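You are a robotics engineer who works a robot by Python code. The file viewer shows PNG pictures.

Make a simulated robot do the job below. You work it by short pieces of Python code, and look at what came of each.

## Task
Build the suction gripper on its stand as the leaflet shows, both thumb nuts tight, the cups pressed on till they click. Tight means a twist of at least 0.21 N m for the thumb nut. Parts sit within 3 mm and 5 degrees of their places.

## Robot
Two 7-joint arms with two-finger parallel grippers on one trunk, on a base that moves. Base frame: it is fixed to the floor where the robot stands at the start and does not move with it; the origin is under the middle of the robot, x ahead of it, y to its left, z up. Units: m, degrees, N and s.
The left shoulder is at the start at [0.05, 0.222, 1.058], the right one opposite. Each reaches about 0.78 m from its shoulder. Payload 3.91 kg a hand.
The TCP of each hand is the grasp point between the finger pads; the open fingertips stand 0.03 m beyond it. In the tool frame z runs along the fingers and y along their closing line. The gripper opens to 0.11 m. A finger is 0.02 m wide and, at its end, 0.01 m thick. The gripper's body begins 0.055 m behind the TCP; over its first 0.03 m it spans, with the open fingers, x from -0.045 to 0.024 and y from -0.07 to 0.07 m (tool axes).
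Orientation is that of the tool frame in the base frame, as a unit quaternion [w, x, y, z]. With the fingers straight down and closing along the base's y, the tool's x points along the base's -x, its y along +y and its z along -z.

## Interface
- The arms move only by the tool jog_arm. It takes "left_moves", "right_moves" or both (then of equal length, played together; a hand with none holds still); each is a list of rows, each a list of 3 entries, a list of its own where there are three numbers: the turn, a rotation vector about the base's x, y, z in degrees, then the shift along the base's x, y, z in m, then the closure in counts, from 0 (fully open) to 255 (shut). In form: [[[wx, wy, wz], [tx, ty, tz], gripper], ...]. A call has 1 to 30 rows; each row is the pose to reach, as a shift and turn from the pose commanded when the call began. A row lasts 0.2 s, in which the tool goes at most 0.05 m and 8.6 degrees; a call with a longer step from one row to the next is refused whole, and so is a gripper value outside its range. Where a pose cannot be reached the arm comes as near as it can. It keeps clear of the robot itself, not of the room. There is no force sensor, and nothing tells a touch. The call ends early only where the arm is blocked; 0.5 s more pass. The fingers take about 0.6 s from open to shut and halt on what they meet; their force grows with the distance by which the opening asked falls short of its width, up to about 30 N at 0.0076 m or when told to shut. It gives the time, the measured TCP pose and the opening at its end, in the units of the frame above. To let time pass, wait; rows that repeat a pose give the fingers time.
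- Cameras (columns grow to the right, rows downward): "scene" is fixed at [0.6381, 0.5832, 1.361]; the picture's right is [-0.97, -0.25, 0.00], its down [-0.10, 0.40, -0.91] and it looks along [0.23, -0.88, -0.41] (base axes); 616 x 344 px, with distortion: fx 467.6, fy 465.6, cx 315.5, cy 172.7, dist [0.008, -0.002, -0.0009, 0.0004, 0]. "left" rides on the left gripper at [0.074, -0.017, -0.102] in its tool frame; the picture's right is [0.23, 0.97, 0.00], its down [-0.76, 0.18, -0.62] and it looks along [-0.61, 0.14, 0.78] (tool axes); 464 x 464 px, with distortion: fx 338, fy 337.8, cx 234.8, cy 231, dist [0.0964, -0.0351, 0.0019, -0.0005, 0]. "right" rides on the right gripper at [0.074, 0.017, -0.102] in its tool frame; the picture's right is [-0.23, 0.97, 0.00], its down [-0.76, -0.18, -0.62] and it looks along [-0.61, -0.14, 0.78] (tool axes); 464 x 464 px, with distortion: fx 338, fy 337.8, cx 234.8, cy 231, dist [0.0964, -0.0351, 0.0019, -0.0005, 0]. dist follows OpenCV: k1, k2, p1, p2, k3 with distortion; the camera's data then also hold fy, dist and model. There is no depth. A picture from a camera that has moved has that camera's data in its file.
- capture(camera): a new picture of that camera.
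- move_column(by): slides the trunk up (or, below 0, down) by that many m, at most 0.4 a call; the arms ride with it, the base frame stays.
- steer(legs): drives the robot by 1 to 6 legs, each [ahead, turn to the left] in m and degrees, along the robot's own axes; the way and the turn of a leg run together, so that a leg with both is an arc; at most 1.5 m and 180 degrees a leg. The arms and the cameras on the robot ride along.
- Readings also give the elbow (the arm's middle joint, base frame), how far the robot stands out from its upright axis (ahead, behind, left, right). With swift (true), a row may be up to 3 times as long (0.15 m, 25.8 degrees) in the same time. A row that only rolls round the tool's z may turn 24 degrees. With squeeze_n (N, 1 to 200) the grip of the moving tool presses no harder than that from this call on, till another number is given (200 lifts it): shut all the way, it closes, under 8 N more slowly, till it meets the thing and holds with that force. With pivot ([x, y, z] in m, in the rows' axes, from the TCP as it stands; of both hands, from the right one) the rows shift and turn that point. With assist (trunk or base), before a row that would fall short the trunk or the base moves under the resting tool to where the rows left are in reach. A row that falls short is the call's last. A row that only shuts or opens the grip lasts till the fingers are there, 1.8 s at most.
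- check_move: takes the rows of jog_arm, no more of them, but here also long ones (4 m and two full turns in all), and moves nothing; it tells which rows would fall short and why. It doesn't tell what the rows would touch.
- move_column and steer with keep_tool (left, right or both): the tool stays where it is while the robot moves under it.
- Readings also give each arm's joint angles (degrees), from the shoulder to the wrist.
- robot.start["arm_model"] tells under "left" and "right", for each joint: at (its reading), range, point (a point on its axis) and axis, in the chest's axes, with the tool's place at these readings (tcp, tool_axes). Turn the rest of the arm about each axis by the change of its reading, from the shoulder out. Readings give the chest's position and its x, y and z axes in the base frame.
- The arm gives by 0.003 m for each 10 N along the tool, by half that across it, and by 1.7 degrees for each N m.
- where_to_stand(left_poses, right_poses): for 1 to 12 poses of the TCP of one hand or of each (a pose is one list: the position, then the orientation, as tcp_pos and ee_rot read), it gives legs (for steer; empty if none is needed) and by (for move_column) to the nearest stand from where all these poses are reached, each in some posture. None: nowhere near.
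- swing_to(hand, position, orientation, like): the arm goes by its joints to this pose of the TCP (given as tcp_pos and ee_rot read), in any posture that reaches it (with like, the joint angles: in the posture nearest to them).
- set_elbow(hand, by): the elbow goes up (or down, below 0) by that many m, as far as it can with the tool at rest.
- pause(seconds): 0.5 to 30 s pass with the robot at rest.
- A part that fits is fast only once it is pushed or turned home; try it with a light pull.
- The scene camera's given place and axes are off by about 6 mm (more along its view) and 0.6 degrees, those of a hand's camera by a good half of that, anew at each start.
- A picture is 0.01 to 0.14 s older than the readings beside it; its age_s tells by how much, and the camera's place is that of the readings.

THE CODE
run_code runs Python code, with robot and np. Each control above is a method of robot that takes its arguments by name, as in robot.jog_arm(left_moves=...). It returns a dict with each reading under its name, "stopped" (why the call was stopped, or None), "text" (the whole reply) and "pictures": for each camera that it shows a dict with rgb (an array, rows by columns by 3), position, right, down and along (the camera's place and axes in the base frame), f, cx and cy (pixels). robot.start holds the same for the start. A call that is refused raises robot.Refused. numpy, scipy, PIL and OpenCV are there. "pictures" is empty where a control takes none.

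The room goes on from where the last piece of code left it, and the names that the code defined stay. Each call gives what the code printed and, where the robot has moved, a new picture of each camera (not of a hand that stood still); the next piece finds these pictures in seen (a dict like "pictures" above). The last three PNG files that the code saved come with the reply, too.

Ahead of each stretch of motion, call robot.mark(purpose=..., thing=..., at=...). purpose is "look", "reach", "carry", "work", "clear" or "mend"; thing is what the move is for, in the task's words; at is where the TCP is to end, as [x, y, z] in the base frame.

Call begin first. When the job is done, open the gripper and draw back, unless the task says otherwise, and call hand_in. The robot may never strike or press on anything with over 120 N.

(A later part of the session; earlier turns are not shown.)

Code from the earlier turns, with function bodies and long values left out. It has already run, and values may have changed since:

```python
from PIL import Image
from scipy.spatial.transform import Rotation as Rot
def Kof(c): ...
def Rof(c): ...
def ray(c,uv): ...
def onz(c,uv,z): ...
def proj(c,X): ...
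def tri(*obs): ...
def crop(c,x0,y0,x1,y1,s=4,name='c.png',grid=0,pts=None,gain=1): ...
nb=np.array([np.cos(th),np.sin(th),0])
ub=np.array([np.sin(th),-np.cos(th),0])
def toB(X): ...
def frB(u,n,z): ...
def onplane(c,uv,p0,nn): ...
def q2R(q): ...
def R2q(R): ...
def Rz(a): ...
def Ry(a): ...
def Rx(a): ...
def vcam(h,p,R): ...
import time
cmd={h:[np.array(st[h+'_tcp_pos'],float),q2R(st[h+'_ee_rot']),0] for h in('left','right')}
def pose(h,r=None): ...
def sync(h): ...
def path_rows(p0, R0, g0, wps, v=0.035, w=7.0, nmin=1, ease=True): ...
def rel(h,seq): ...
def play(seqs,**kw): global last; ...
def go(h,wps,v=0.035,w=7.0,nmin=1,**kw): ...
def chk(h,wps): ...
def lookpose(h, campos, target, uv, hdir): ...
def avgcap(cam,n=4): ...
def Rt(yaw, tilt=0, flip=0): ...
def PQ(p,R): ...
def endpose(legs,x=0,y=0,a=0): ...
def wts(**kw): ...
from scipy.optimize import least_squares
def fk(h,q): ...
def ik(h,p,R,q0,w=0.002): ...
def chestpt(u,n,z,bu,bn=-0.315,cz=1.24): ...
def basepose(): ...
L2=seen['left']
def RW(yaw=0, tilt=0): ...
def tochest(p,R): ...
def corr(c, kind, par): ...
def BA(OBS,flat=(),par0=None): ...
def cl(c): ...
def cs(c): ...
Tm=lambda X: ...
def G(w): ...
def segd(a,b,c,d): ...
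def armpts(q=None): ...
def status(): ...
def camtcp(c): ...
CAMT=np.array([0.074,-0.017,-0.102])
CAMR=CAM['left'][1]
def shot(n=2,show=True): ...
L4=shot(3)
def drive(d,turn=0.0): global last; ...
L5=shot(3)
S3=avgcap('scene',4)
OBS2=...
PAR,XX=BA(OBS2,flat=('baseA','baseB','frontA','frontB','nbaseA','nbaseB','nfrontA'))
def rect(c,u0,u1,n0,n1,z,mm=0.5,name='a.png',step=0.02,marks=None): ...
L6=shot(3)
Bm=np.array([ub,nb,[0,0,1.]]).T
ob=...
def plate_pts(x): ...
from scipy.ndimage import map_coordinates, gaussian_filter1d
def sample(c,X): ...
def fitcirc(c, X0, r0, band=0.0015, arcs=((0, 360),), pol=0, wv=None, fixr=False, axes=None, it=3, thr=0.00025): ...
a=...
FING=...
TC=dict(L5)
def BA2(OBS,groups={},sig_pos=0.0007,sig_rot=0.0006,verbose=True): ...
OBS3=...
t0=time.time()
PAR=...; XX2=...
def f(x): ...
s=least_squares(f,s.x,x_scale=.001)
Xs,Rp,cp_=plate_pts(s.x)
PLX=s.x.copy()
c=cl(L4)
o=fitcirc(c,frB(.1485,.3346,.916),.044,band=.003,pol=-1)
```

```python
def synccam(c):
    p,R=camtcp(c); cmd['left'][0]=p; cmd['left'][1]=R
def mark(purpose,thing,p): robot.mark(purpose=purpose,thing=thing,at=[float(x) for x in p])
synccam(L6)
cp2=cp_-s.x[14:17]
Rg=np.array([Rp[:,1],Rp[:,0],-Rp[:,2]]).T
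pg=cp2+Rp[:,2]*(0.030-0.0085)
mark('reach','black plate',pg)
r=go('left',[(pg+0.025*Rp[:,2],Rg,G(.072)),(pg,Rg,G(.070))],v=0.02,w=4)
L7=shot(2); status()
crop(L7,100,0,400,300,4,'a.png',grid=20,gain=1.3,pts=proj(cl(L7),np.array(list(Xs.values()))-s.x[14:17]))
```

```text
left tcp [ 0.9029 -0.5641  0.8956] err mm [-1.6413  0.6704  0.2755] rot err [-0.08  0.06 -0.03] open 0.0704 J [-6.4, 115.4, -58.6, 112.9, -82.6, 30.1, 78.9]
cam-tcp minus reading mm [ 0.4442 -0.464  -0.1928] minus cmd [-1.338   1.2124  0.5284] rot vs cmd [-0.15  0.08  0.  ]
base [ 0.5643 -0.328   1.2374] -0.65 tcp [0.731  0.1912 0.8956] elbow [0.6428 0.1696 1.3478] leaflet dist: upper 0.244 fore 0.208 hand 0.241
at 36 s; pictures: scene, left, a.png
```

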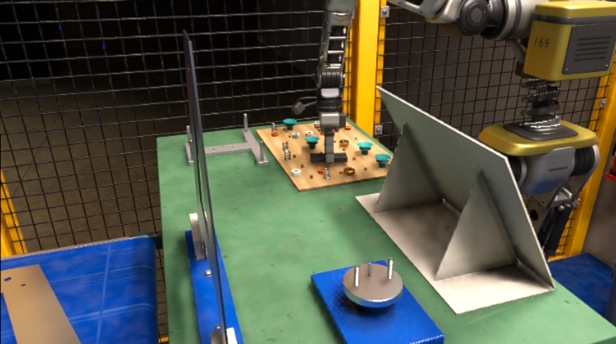

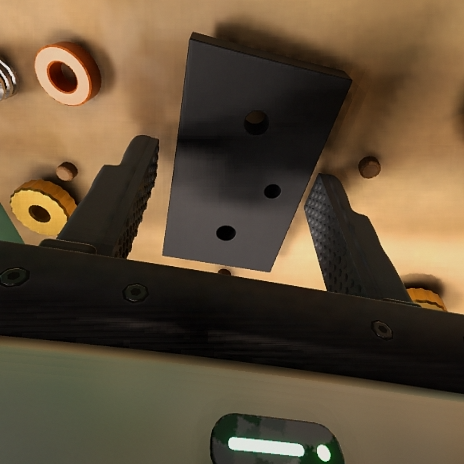

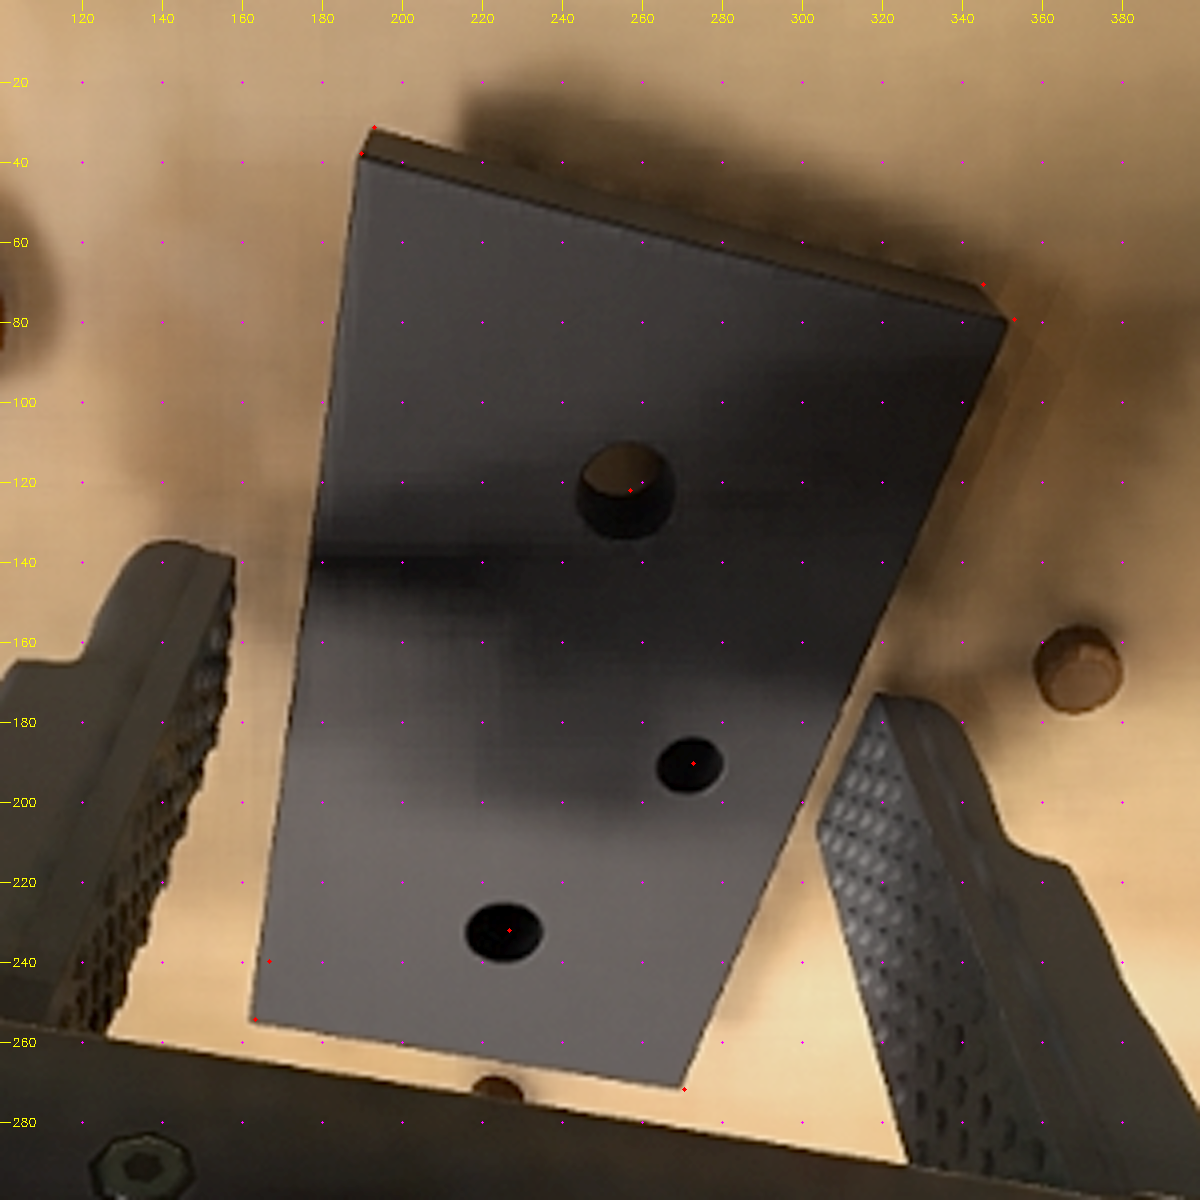

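```python
def grip(g,**kw): return go('left',[(cmd['left'][0],cmd['left'][1],g)],**kw)
r=grip(255)
mark('carry','black plate',frB(.1485,.3346,.946))
if 0.052<r['left_opening']<0.06:
    r=go('left',[(pg+np.array([0,0,.035]),Rg,255),(frB(.71,.345,1.05),RW(0),255)],v=0.04)
L8=shot(3); status()
crop(L8,100,0,400,300,4,'a.png',grid=20,gain=1.3)
```

```text
left tcp [ 0.903  -0.5643  0.8956] err mm [-1.5413  0.4704  0.2755] rot err [-0.08  0.06 -0.03] open 0.0572 J [-6.4, 115.4, -58.6, 112.9, -82.6, 30.1, 78.9]
left tcp [ 1.0196 -0.4614  1.0506] err mm [0.0341 0.2407 0.6   ] rot err [ 0.22  0.07 -0.04] open 0.0572 J [22.1, 126.4, -74.3, 84.4, -43.0, 55.9, 39.4]
cam-tcp minus reading mm [ 0.4718 -0.2364  0.0865] minus cmd [0.2966 0.6987 0.5145] rot vs cmd [ 0.03 -0.17  0.09]
base [ 0.5643 -0.3278  1.2374] -0.65 tcp [0.7098 0.3452 1.0506] elbow [0.5641 0.1454 1.3887] leaflet dist: upper 0.254 fore 0.249 hand 0.266
at 39 s; pictures: scene, left, a.png
```

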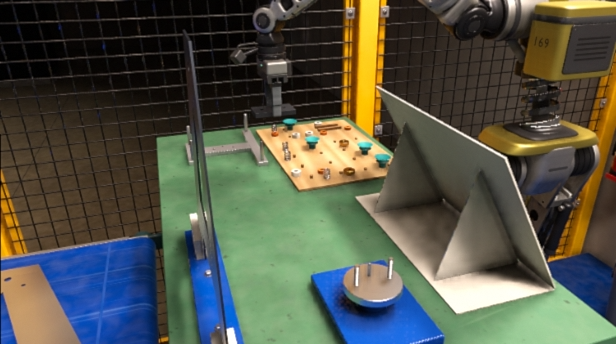

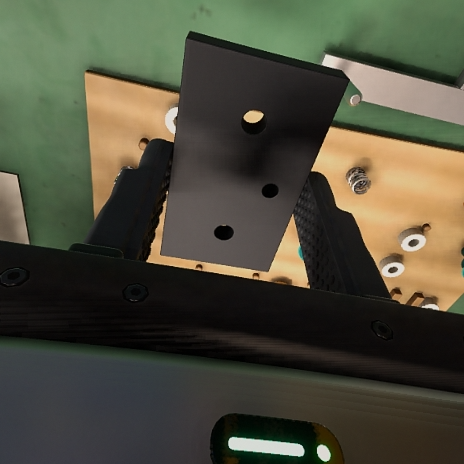

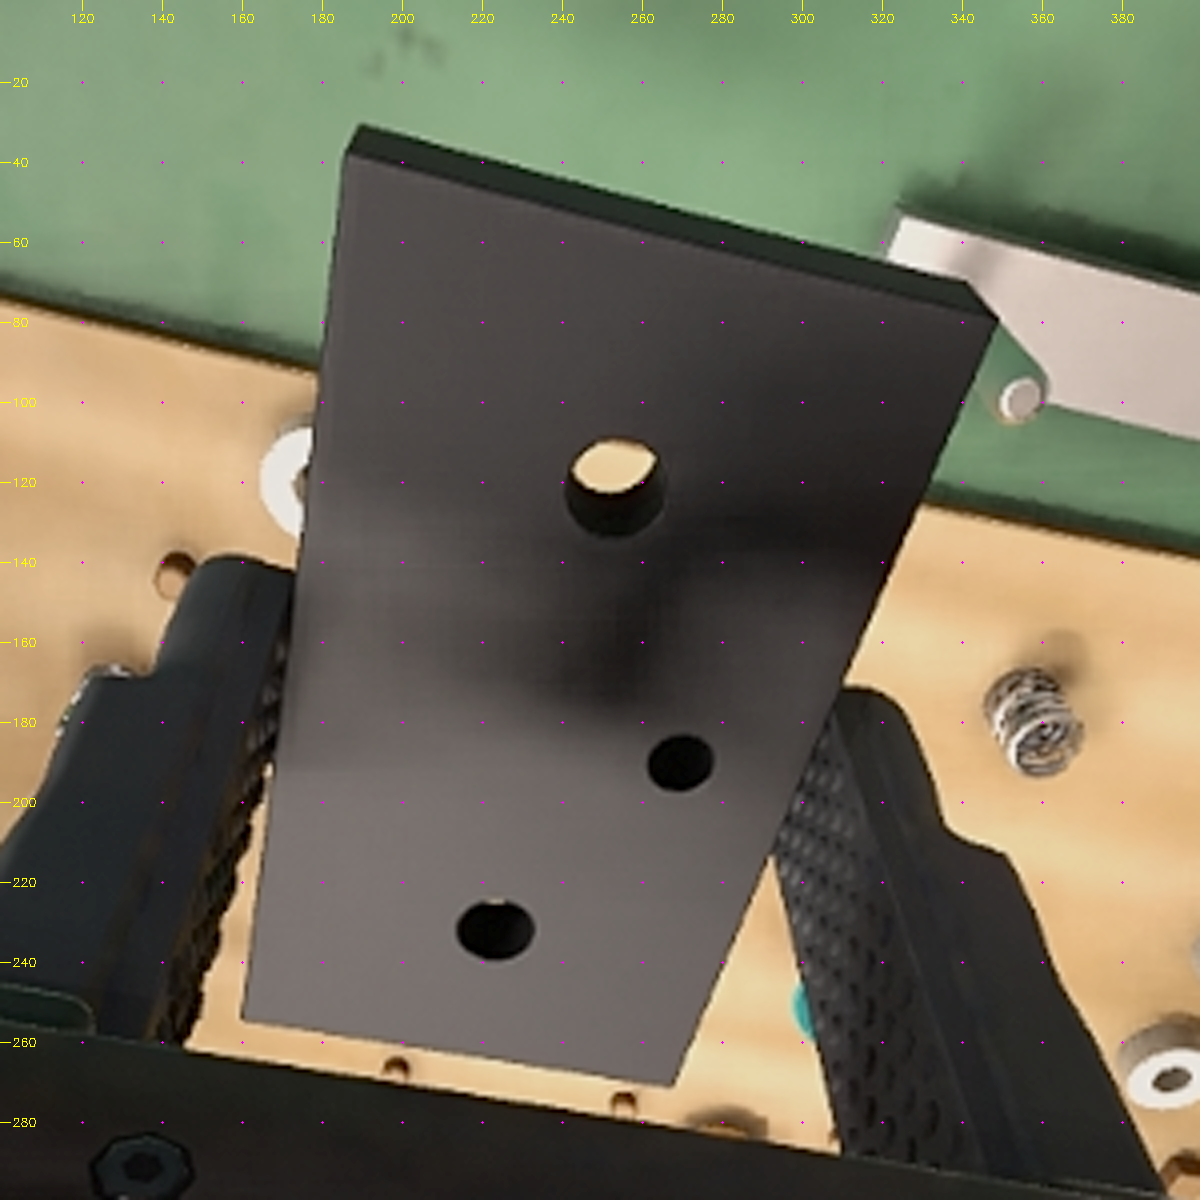

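```python
def toolcam(c):
    d=dict(c); d['position']=CAMT.copy(); d['right'],d['down'],d['along']=CAMR.T; return cl(d)
tc=toolcam(L8)
obs={'BL':(185.3,37.7),'BR':(348.7,79.3),'FR':(267.3,271),'FL':(160,254.3),'bBL':(189.3,30.2),'bBR':(341.3,70)}
for k,r0,uv in (('hB',.00475,(253.3,121.3)),('hF',.00475,(223.5,231.8)),('hP',.0036,(269.7,190.2))):
    o=fitcirc(tc,onz(tc,uv,0.0215),r0,band=.001,pol=1,axes=(np.array([0,1.,0]),np.array([1.,0,0])),arcs=((150,390),) if k=='hB' else ((0,360),)); obs[k]=o['uv']; print(k,o['X']*1e3,o['r']*2e3,o['inl'])
F0=np.array([[0,1,0],[1,0,0],[0,0,-1.]]).T
def pl_tool(x):
    L,W,H,s_,pp=x[6:11]; R=F0@Rot.from_rotvec(x[3:6]).as_matrix()
    loc={'BL':(-W/2,L/2,0),'BR':(W/2,L/2,0),'FR':(W/2,-L/2,0),'FL':(-W/2,-L/2,0),'hB':(0,s_/2,0),'hF':(0,-s_/2,0),'hP':(pp,0,0),'bBL':(-W/2,L/2,-H),'bBR':(W/2,L/2,-H)}
    return {k:x[:3]+R@np.array(v) for k,v in loc.items()},R
s2=least_squares(lambda x:np.r_[np.concatenate([(proj(tc,pl_tool(x)[0][k])[0]-uv)/.4 for k,uv in obs.items()]),(x[9]-.0553)/.0003,(x[7]-.0572)/.0003],np.r_[0,0,.0215,0,0,0,PLX[6:11]],x_scale=1e-3)
print(s2.x[:3]*1e3,np.degrees(s2.x[3:6]),s2.x[6:]*1e3,np.abs(s2.fun).max())
drive(-0.56)
L9=shot(3)
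crop(L9,60,0,400,300,4,'a.png',grid=20,gain=1.3,pts=proj(cl(L9),[XX[k] for k in('studF','studB','pin','blueFL','blueFR','blueBR')]))
```

```text
hB [28.7594  0.0997 21.5   ] 9.835366954727183 0.9791666666666666
hF [-26.9686  -0.0404  21.5   ] 9.491617860263673 0.9166666666666666
hP [ 0.7835 14.9255 21.5   ] 7.368035505686825 1.0
[ 0.9125  0.0328 21.4336] [ 0.3242  0.4747 -0.1305] [98.4602 56.8791 11.6523 55.6281 14.8916] 1.0937054673066984
carried cmd minus reading mm [0.5585 0.1911 0.8852]
base [ 0.0071 -0.3212  1.2379] -0.47 tcp [0.1505 0.3515 1.0495] elbow [0.0056 0.1517 1.3897] leaflet dist: upper 0.255 fore 0.213 hand 0.185
cam-tcp minus reading mm [-0.2183 -0.4393 -1.4225] minus cmd [-0.9875  0.0514  0.5365] rot vs cmd [ 0.03 -0.15  0.09]
at 42 s; pictures: scene, right, left, a.png
```

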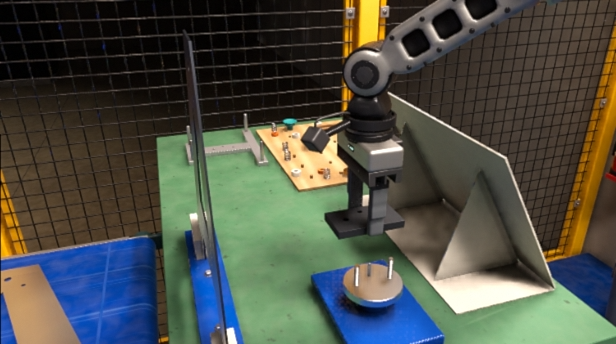

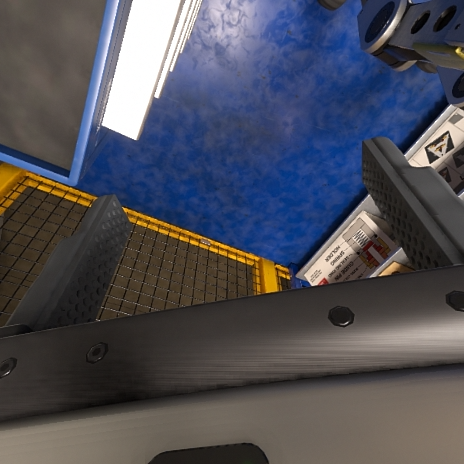

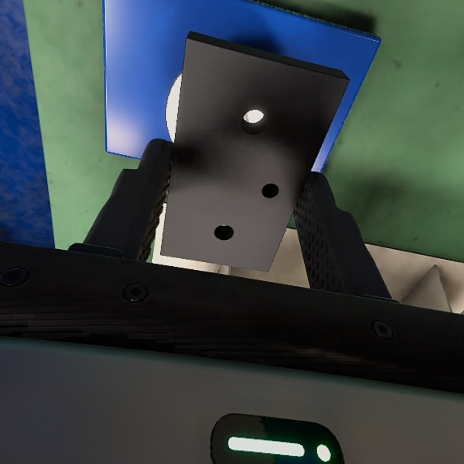

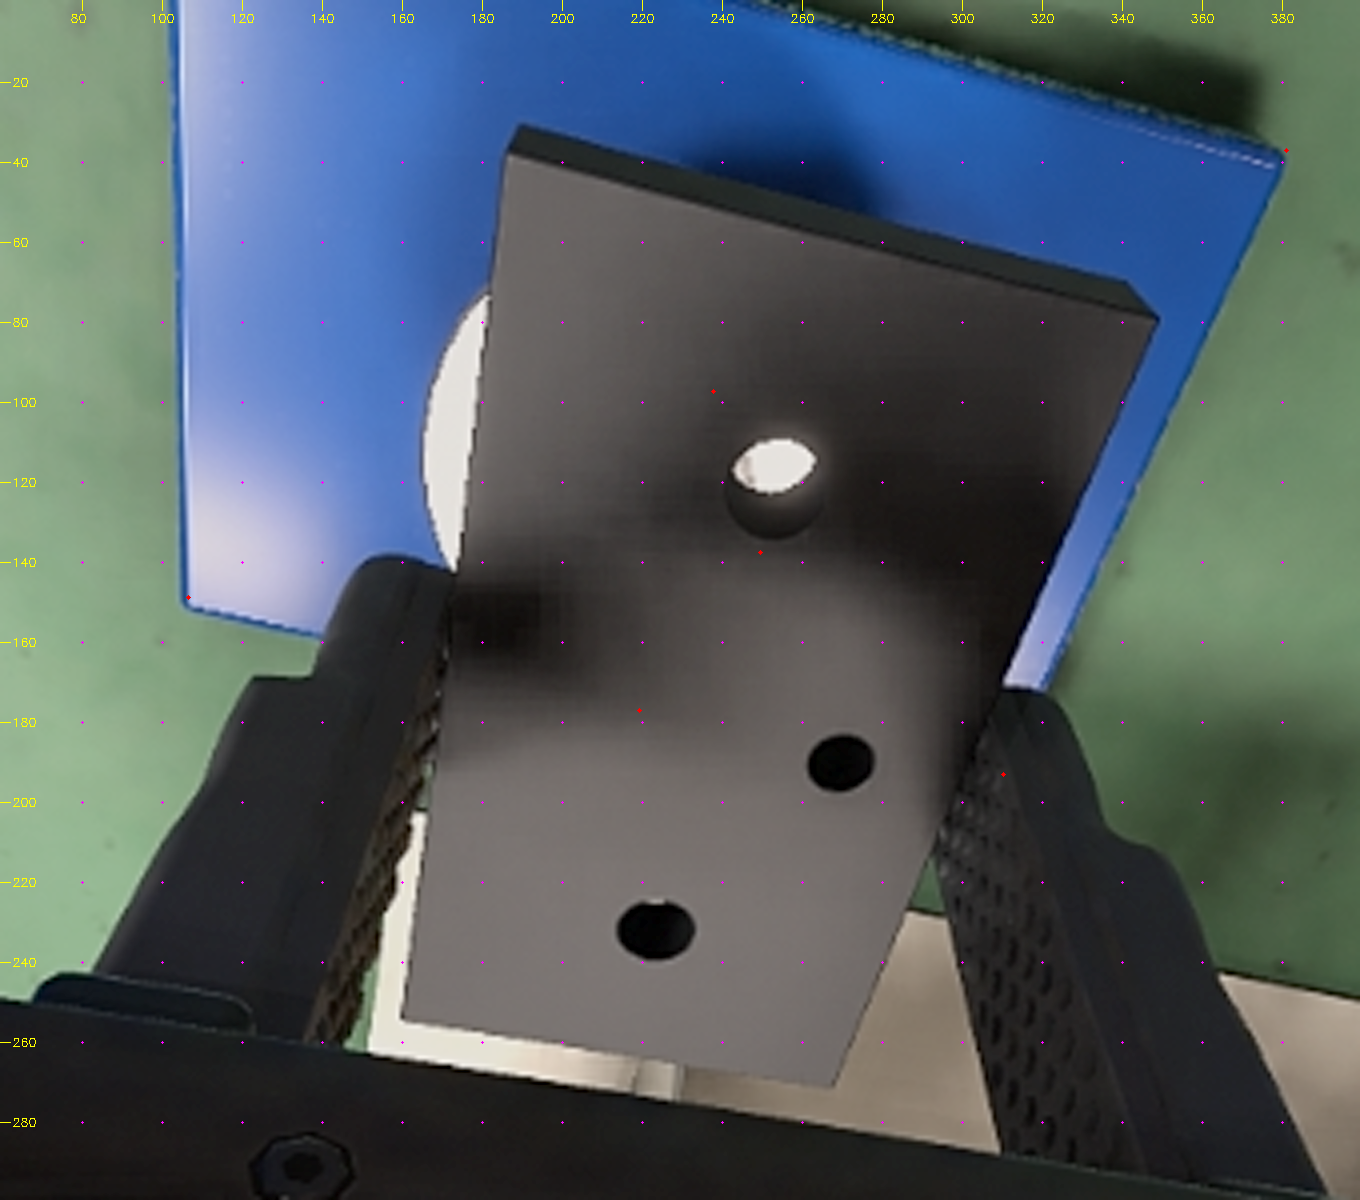

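```python
def syncavg(c,wc=0.5):
    p,R=camtcp(c); p2,R2=pose('left'); cmd['left'][0]=wc*p+(1-wc)*p2; cmd['left'][1]=R
SC=frB(.1486,.3342,0); SYAW=-0.4; ZST=0.9477; ZFL=0.9127
def Z(z): return np.array([0,0,z])
Rin=F0@Rot.from_rotvec(s2.x[3:6]*[.6,.6,1]).as_matrix(); tin=s2.x[:3].copy()
Rpl=Rz(SYAW)@Bm@Rin.T
syncavg(L9)
ph=SC+Z(ZST+0.003+0.0117)-Rpl@tin
r=go('left',[(ph+Z(.02),Rpl,255),(ph,Rpl,255)],v=0.025)
L10=shot(3); S4=avgcap('scene',3); status()
c=cl(L10)
def ring(X,r,n=16): return [X+r*(np.cos(a)*ub+np.sin(a)*nb) for a in np.linspace(0,2*np.pi,n,endpoint=False)]
dS=Rz(SYAW)@nb*0.0277; stB=SC+dS+Z(ZST); stF=SC-dS+Z(ZST)
crop(c,60,0,420,300,4,'a.png',grid=20,gain=1.3,pts=proj(c,[XX[k] for k in('blueFL','blueFR','blueBR')]))
crop(c,232,100,276,144,20,'b.png',grid=10,gain=1.3,pts=proj(c,ring(stB,.003)+[stB]))
p,R=camtcp(L10)
crop(S4,325,215,420,305,12,'c.png',gain=1.4,pts=proj(cs(S4),[p+R@v for v in pl_tool(s2.x)[0].values()]+[stB,stF]))
```

```text
left tcp [0.6993 0.0011 0.9824] err mm [-0.6239  0.9017 -1.4362] rot err [ 0.16 -0.18  0.01] open 0.0572 J [21.2, 121.2, -79.6, 88.7, -44.7, 44.7, 41.5]
cam-tcp minus reading mm [-0.2132  0.8685 -0.4642] minus cmd [-0.3263  0.0625 -0.9646] rot vs cmd [-0.07 -0.26  0.14]
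base [ 0.006  -0.3215  1.2378] -0.47 tcp [0.1474 0.3333 0.9824] elbow [0.0138 0.1653 1.3672] leaflet dist: upper 0.240 fore 0.166 hand 0.167
at 44 s; pictures: scene, left, a.png, b.png, c.png
```

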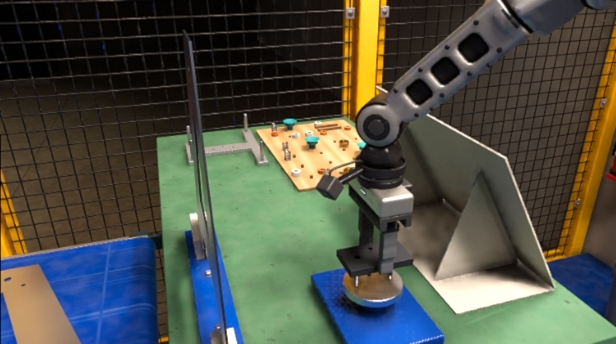

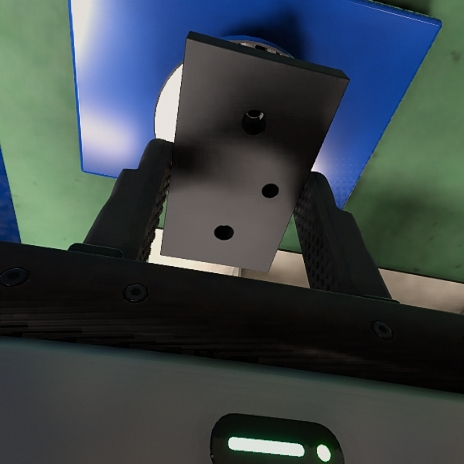

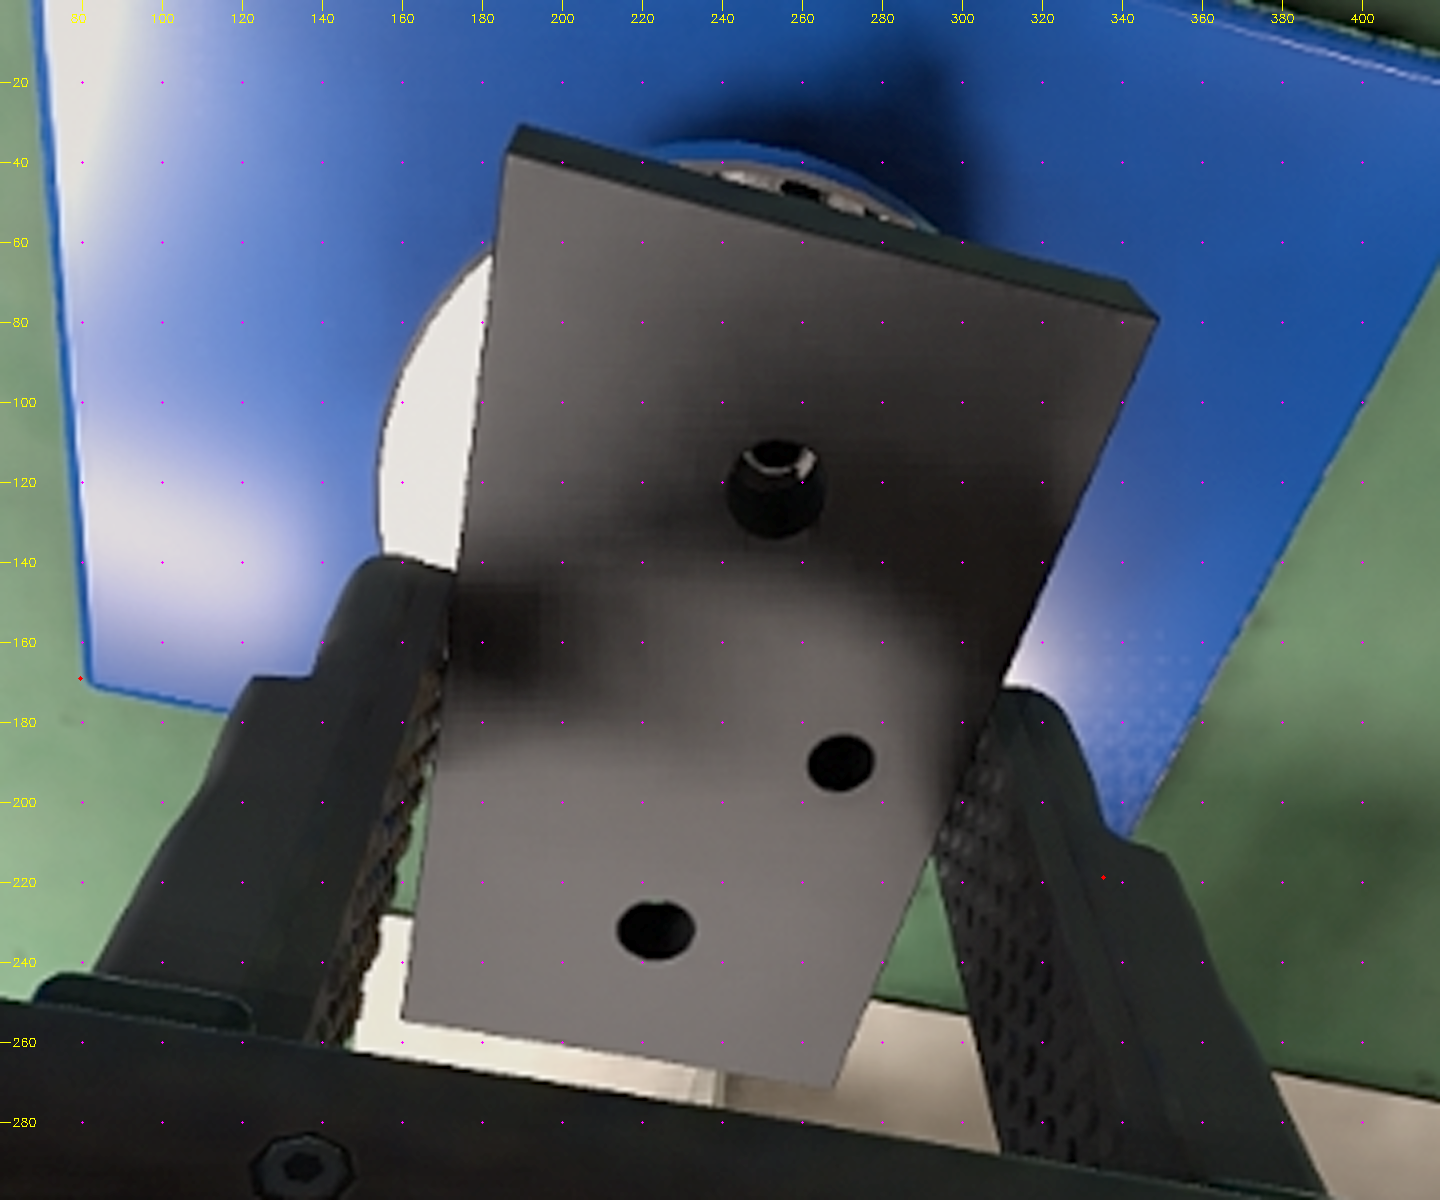

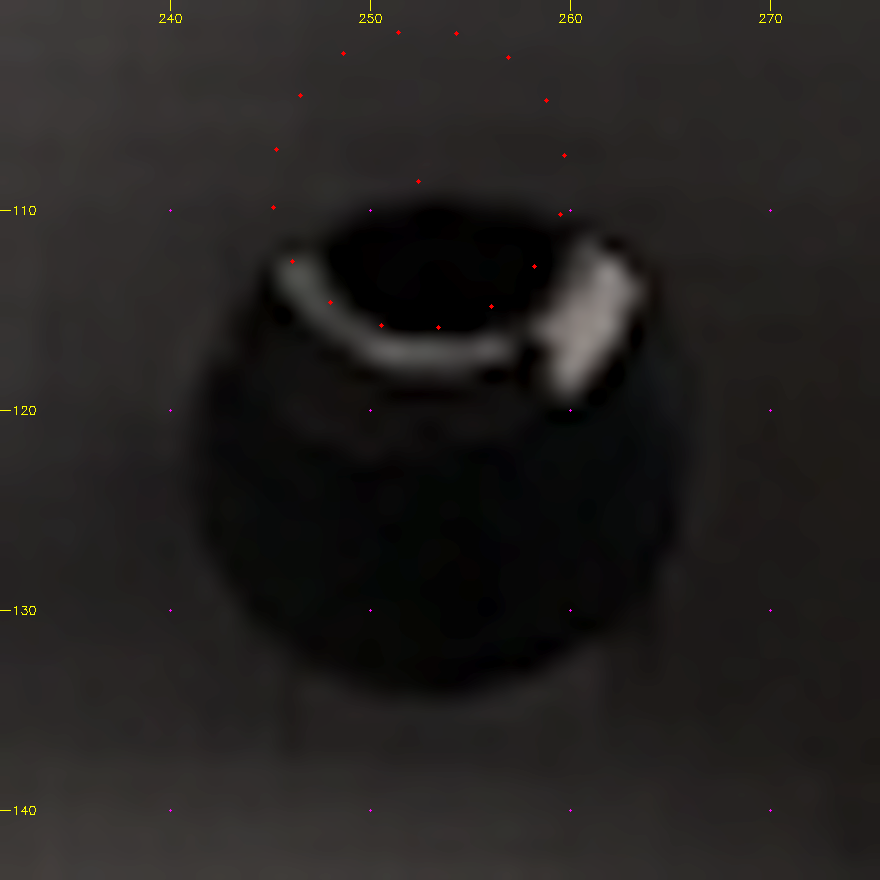

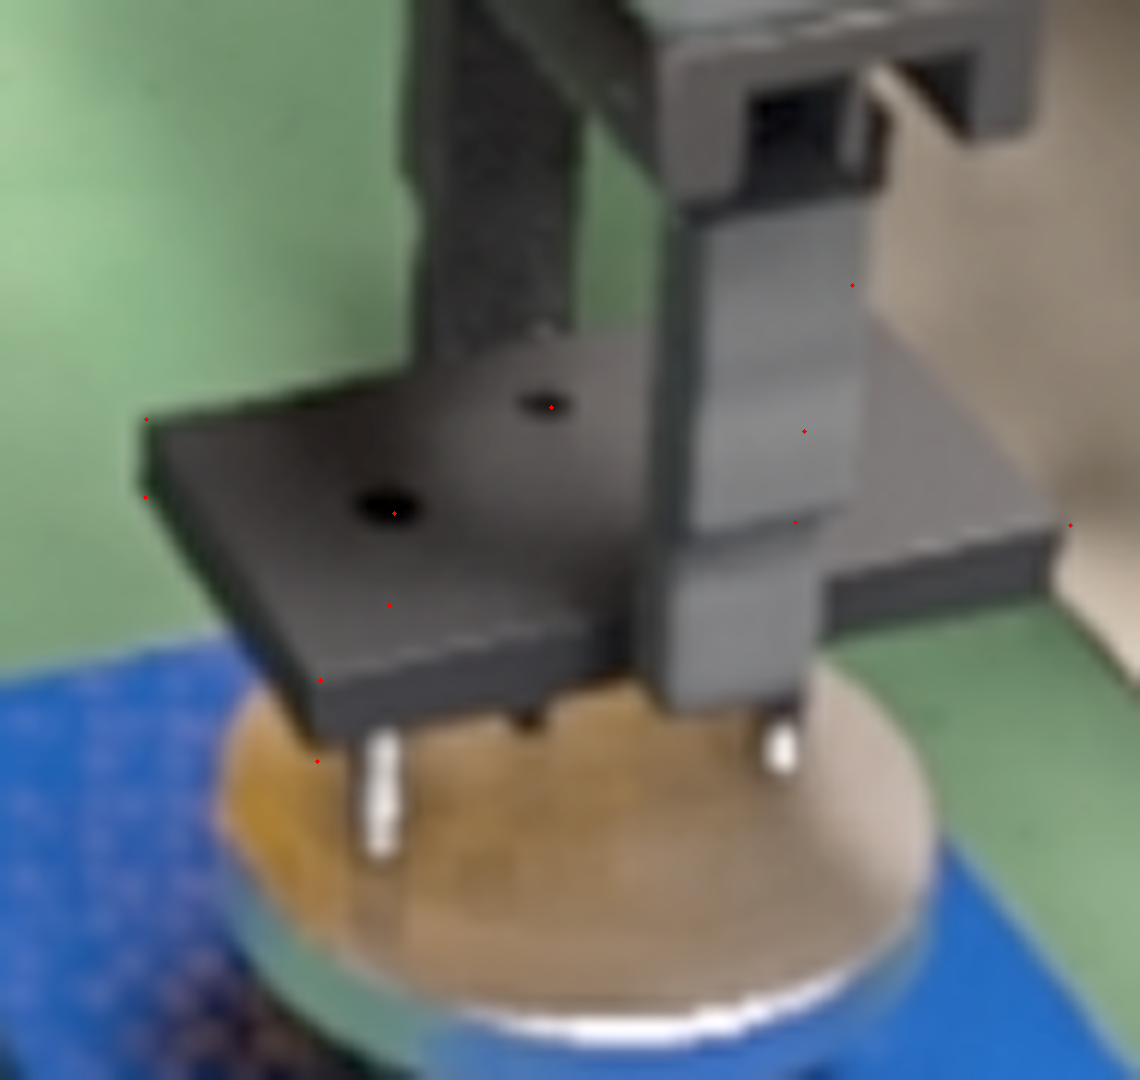

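```python
p1=cmd['left'][0]+0.0007*ub-0.0001*nb
r=go('left',[(p1-Z(.001),Rpl,255),(p1-Z(.010),Rpl,255)],v=0.004)
L11=shot(2)
a=np.hstack([crop(L10,180,20,360,280,4,None,gain=1.4),crop(L11,180,20,360,280,4,None,gain=1.4)]); Image.fromarray(a).save('a.png')
```

```text
left tcp [0.7    0.     0.9744] err mm [-0.2269  0.4406  0.5638] rot err [ 0.16 -0.18  0.01] open 0.0572 J [20.9, 119.9, -80.0, 88.2, -44.9, 43.7, 41.7]
cam-tcp minus reading mm [ 0.0327 -0.2549  1.1506] minus cmd [-0.3355  0.6625 -0.589 ] rot vs cmd [-0.11 -0.21  0.11]
at 45 s; pictures: scene, left, a.png
```

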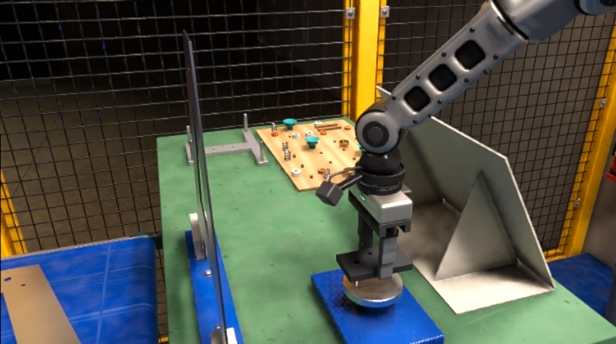

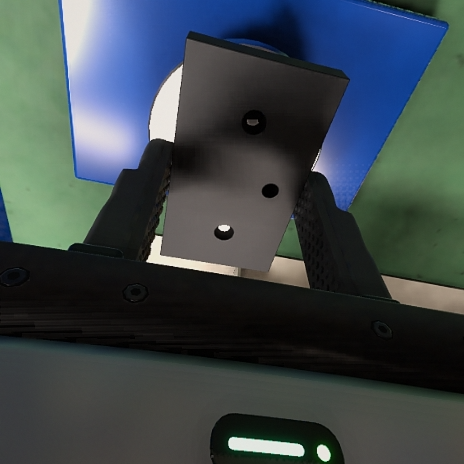

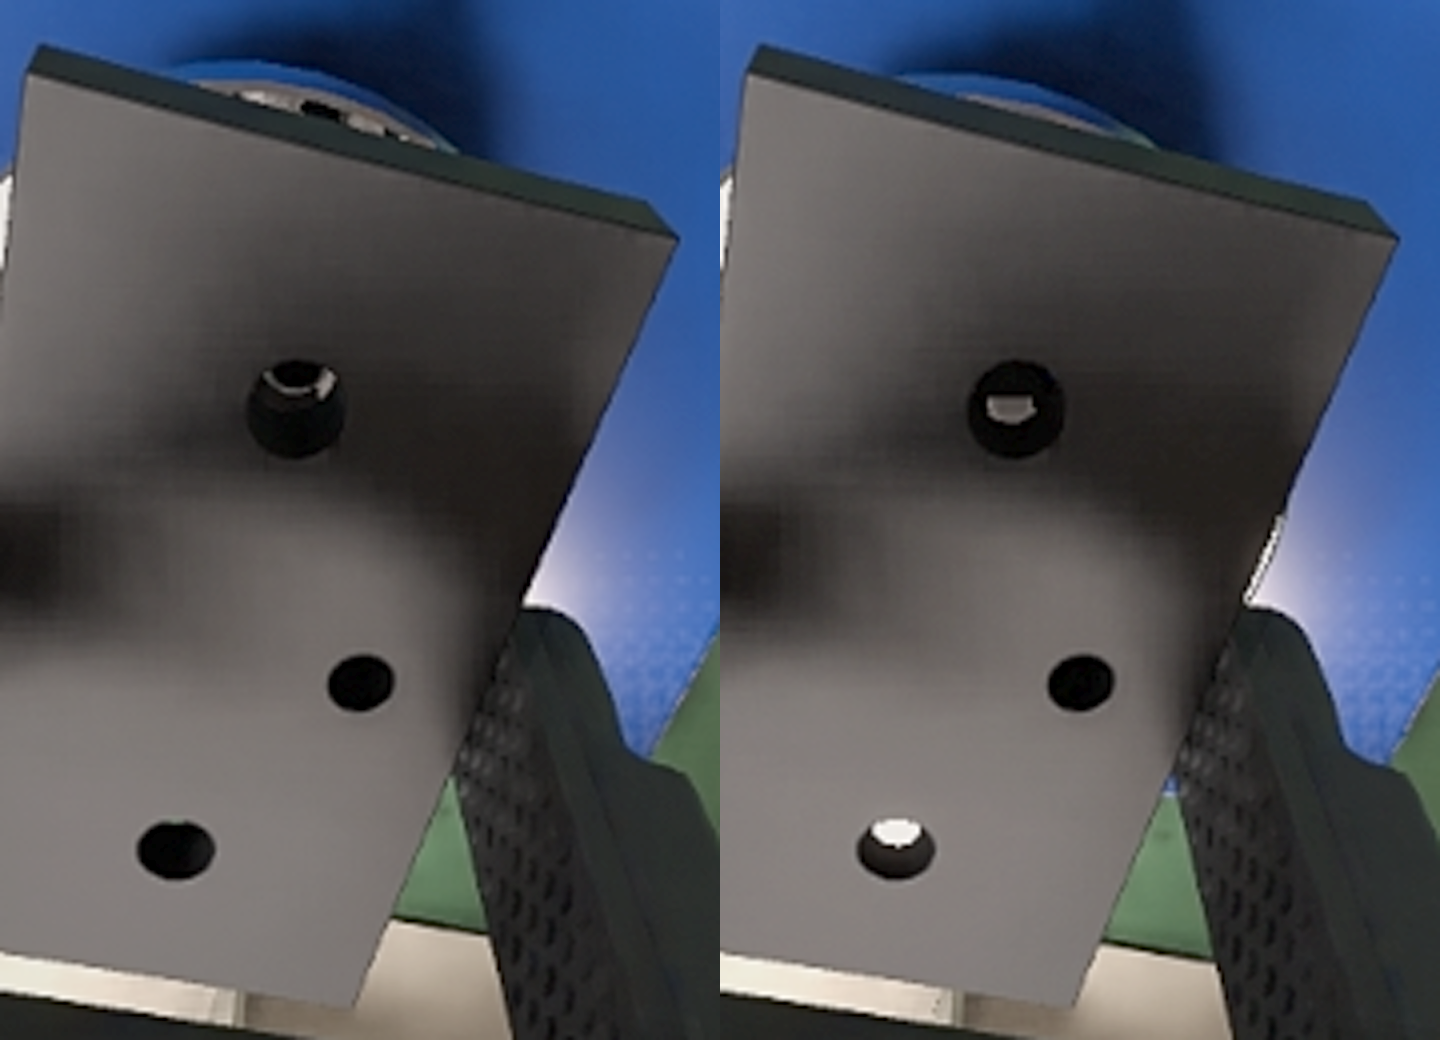

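```python
p2=p1-Z(.038)
r=go('left',[(p2,Rpl,255)],v=0.008)
L12=shot(2); S5=avgcap('scene',3); status()
crop(L12,130,0,400,280,4,'a.png',gain=1.4,grid=20,pts=proj(cl(L12),[stB,stF,XX['pin']]))
crop(S5,325,235,420,315,12,'c.png',gain=1.4)
```

```text
left tcp [ 0.7001 -0.0005  0.9459] err mm [-0.1269 -0.0594  0.0638] rot err [ 0.02 -0.11  0.01] open 0.0572 J [20.1, 116.0, -81.4, 86.5, -45.2, 40.6, 41.9]
cam-tcp minus reading mm [-0.6281  0.2538 -0.463 ] minus cmd [-0.5135 -0.6139  0.5289] rot vs cmd [ 0.02 -0.17  0.11]
base [ 0.006  -0.3214  1.2378] -0.47 tcp [0.1491 0.3331 0.9459] elbow [0.0242 0.1769 1.3446] leaflet dist: upper 0.223 fore 0.148 hand 0.167
at 47 s; pictures: scene, left, a.png, c.png
```

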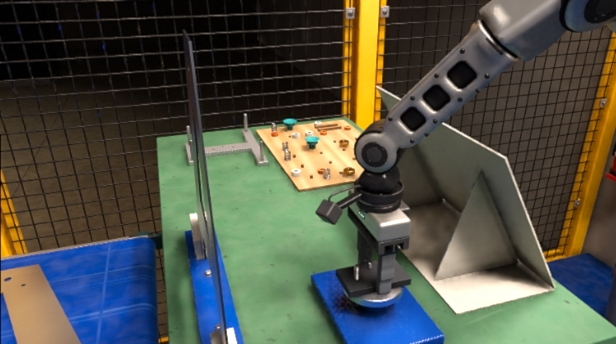

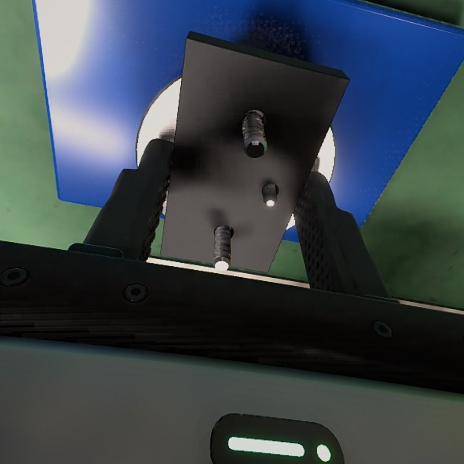

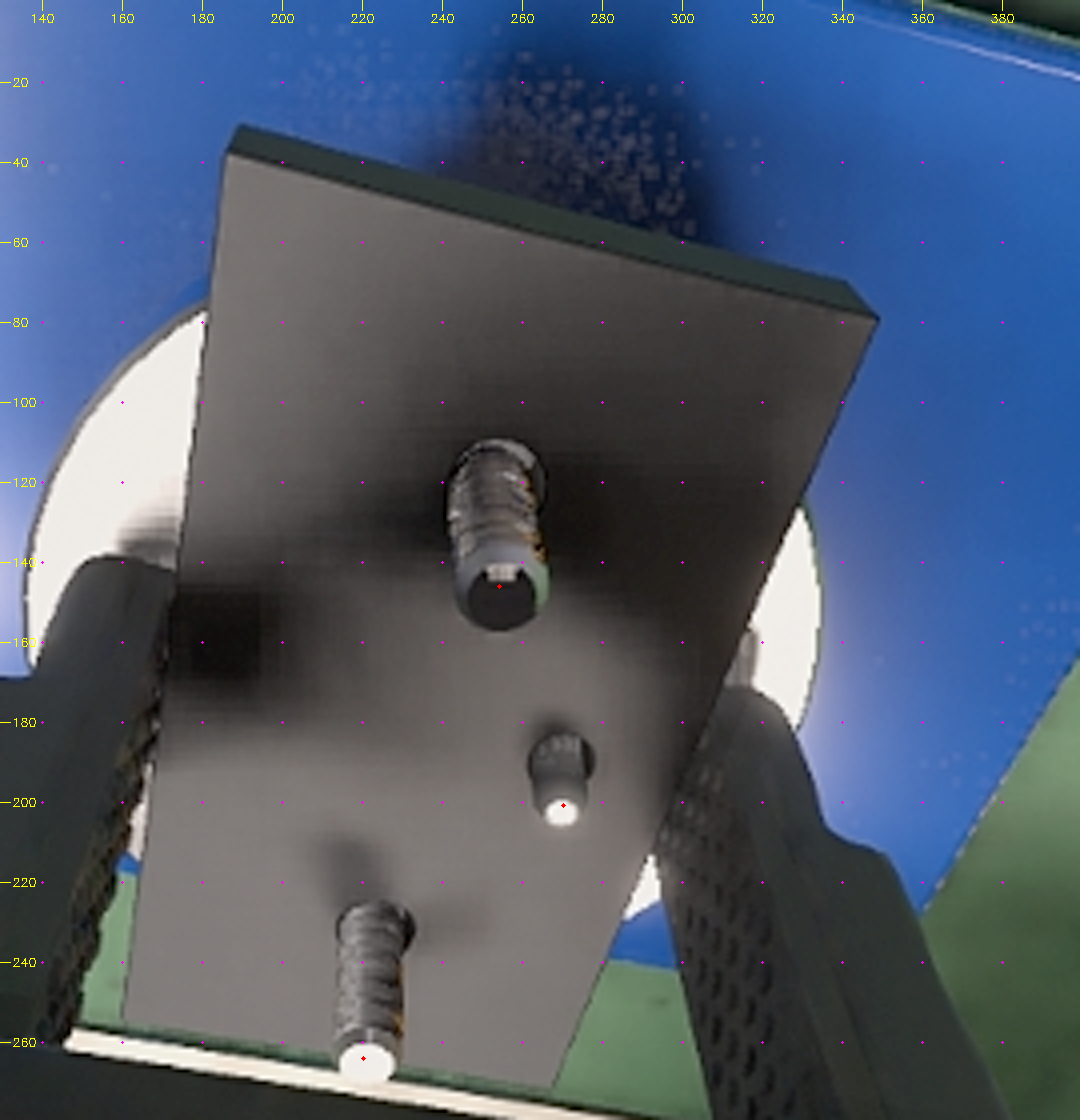

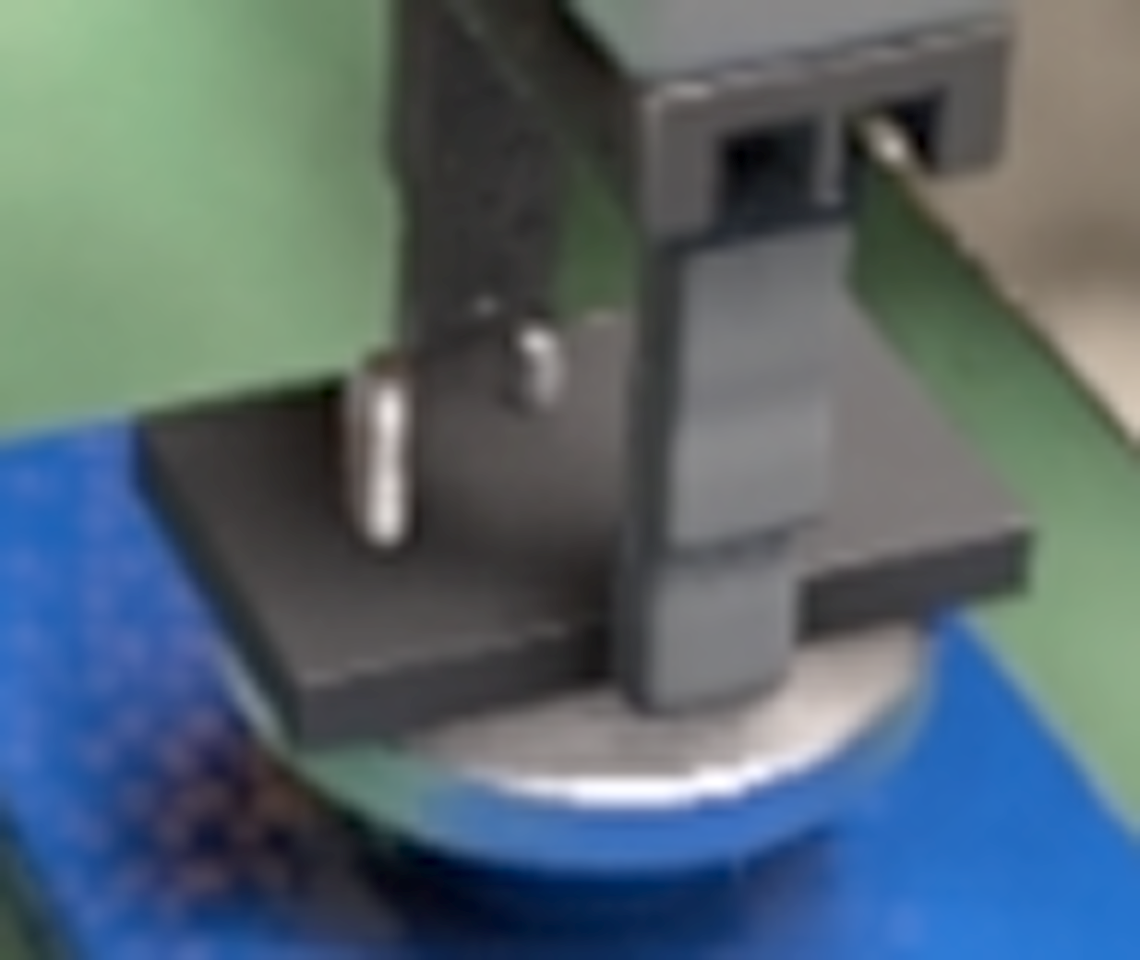

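```python
pc=frB(.19,.40,1.05)
mark('clear','black plate',pc)
r=grip(G(.075))
L13=shot(2)
r=go('left',[(p2+Z(.04),Rpl,G(.075)),(pc,RW(0,10),G(.075))],v=0.04)
L14=shot(3); status()
a=np.hstack([crop(L12,180,20,360,280,4,None,gain=1.4),crop(L13,180,20,360,280,4,None,gain=1.4)]); Image.fromarray(a).save('a.png')
crop(L14,60,60,320,290,5,'b.png',grid=20,gain=1.3,pts=proj(cl(L14),[stB,stF,XX['pin']]))
```

```text
left tcp [ 0.7006 -0.0005  0.9463] err mm [ 0.3731 -0.0594  0.4638] rot err [ 0.02 -0.11  0.01] open 0.0756 J [20.1, 116.0, -81.3, 86.4, -45.2, 40.7, 41.9]
cam-tcp minus reading mm [-0.6673  0.1964 -0.4312] minus cmd [-0.0779 -0.5878  0.8964] rot vs cmd [ 0.03 -0.19  0.1 ]
left tcp [0.7779 0.0021 1.0509] err mm [-0.5224 -0.2365  0.9   ] rot err [ 0.06 -0.15 -0.38] open 0.0756 J [14.5, 120.9, -65.4, 76.3, -50.3, 51.6, 45.0]
cam-tcp minus reading mm [ 1.4434 -0.394   0.9799] minus cmd [0.5937 0.9651 0.1864] rot vs cmd [-0.11 -0.15 -0.21]
base [ 0.006  -0.3216  1.2381] -0.47 tcp [0.1899 0.3994 1.0509] elbow [0.0337 0.165  1.3731] leaflet dist: upper 0.240 fore 0.216 hand 0.220
at 49 s; pictures: scene, left, a.png, b.png
```

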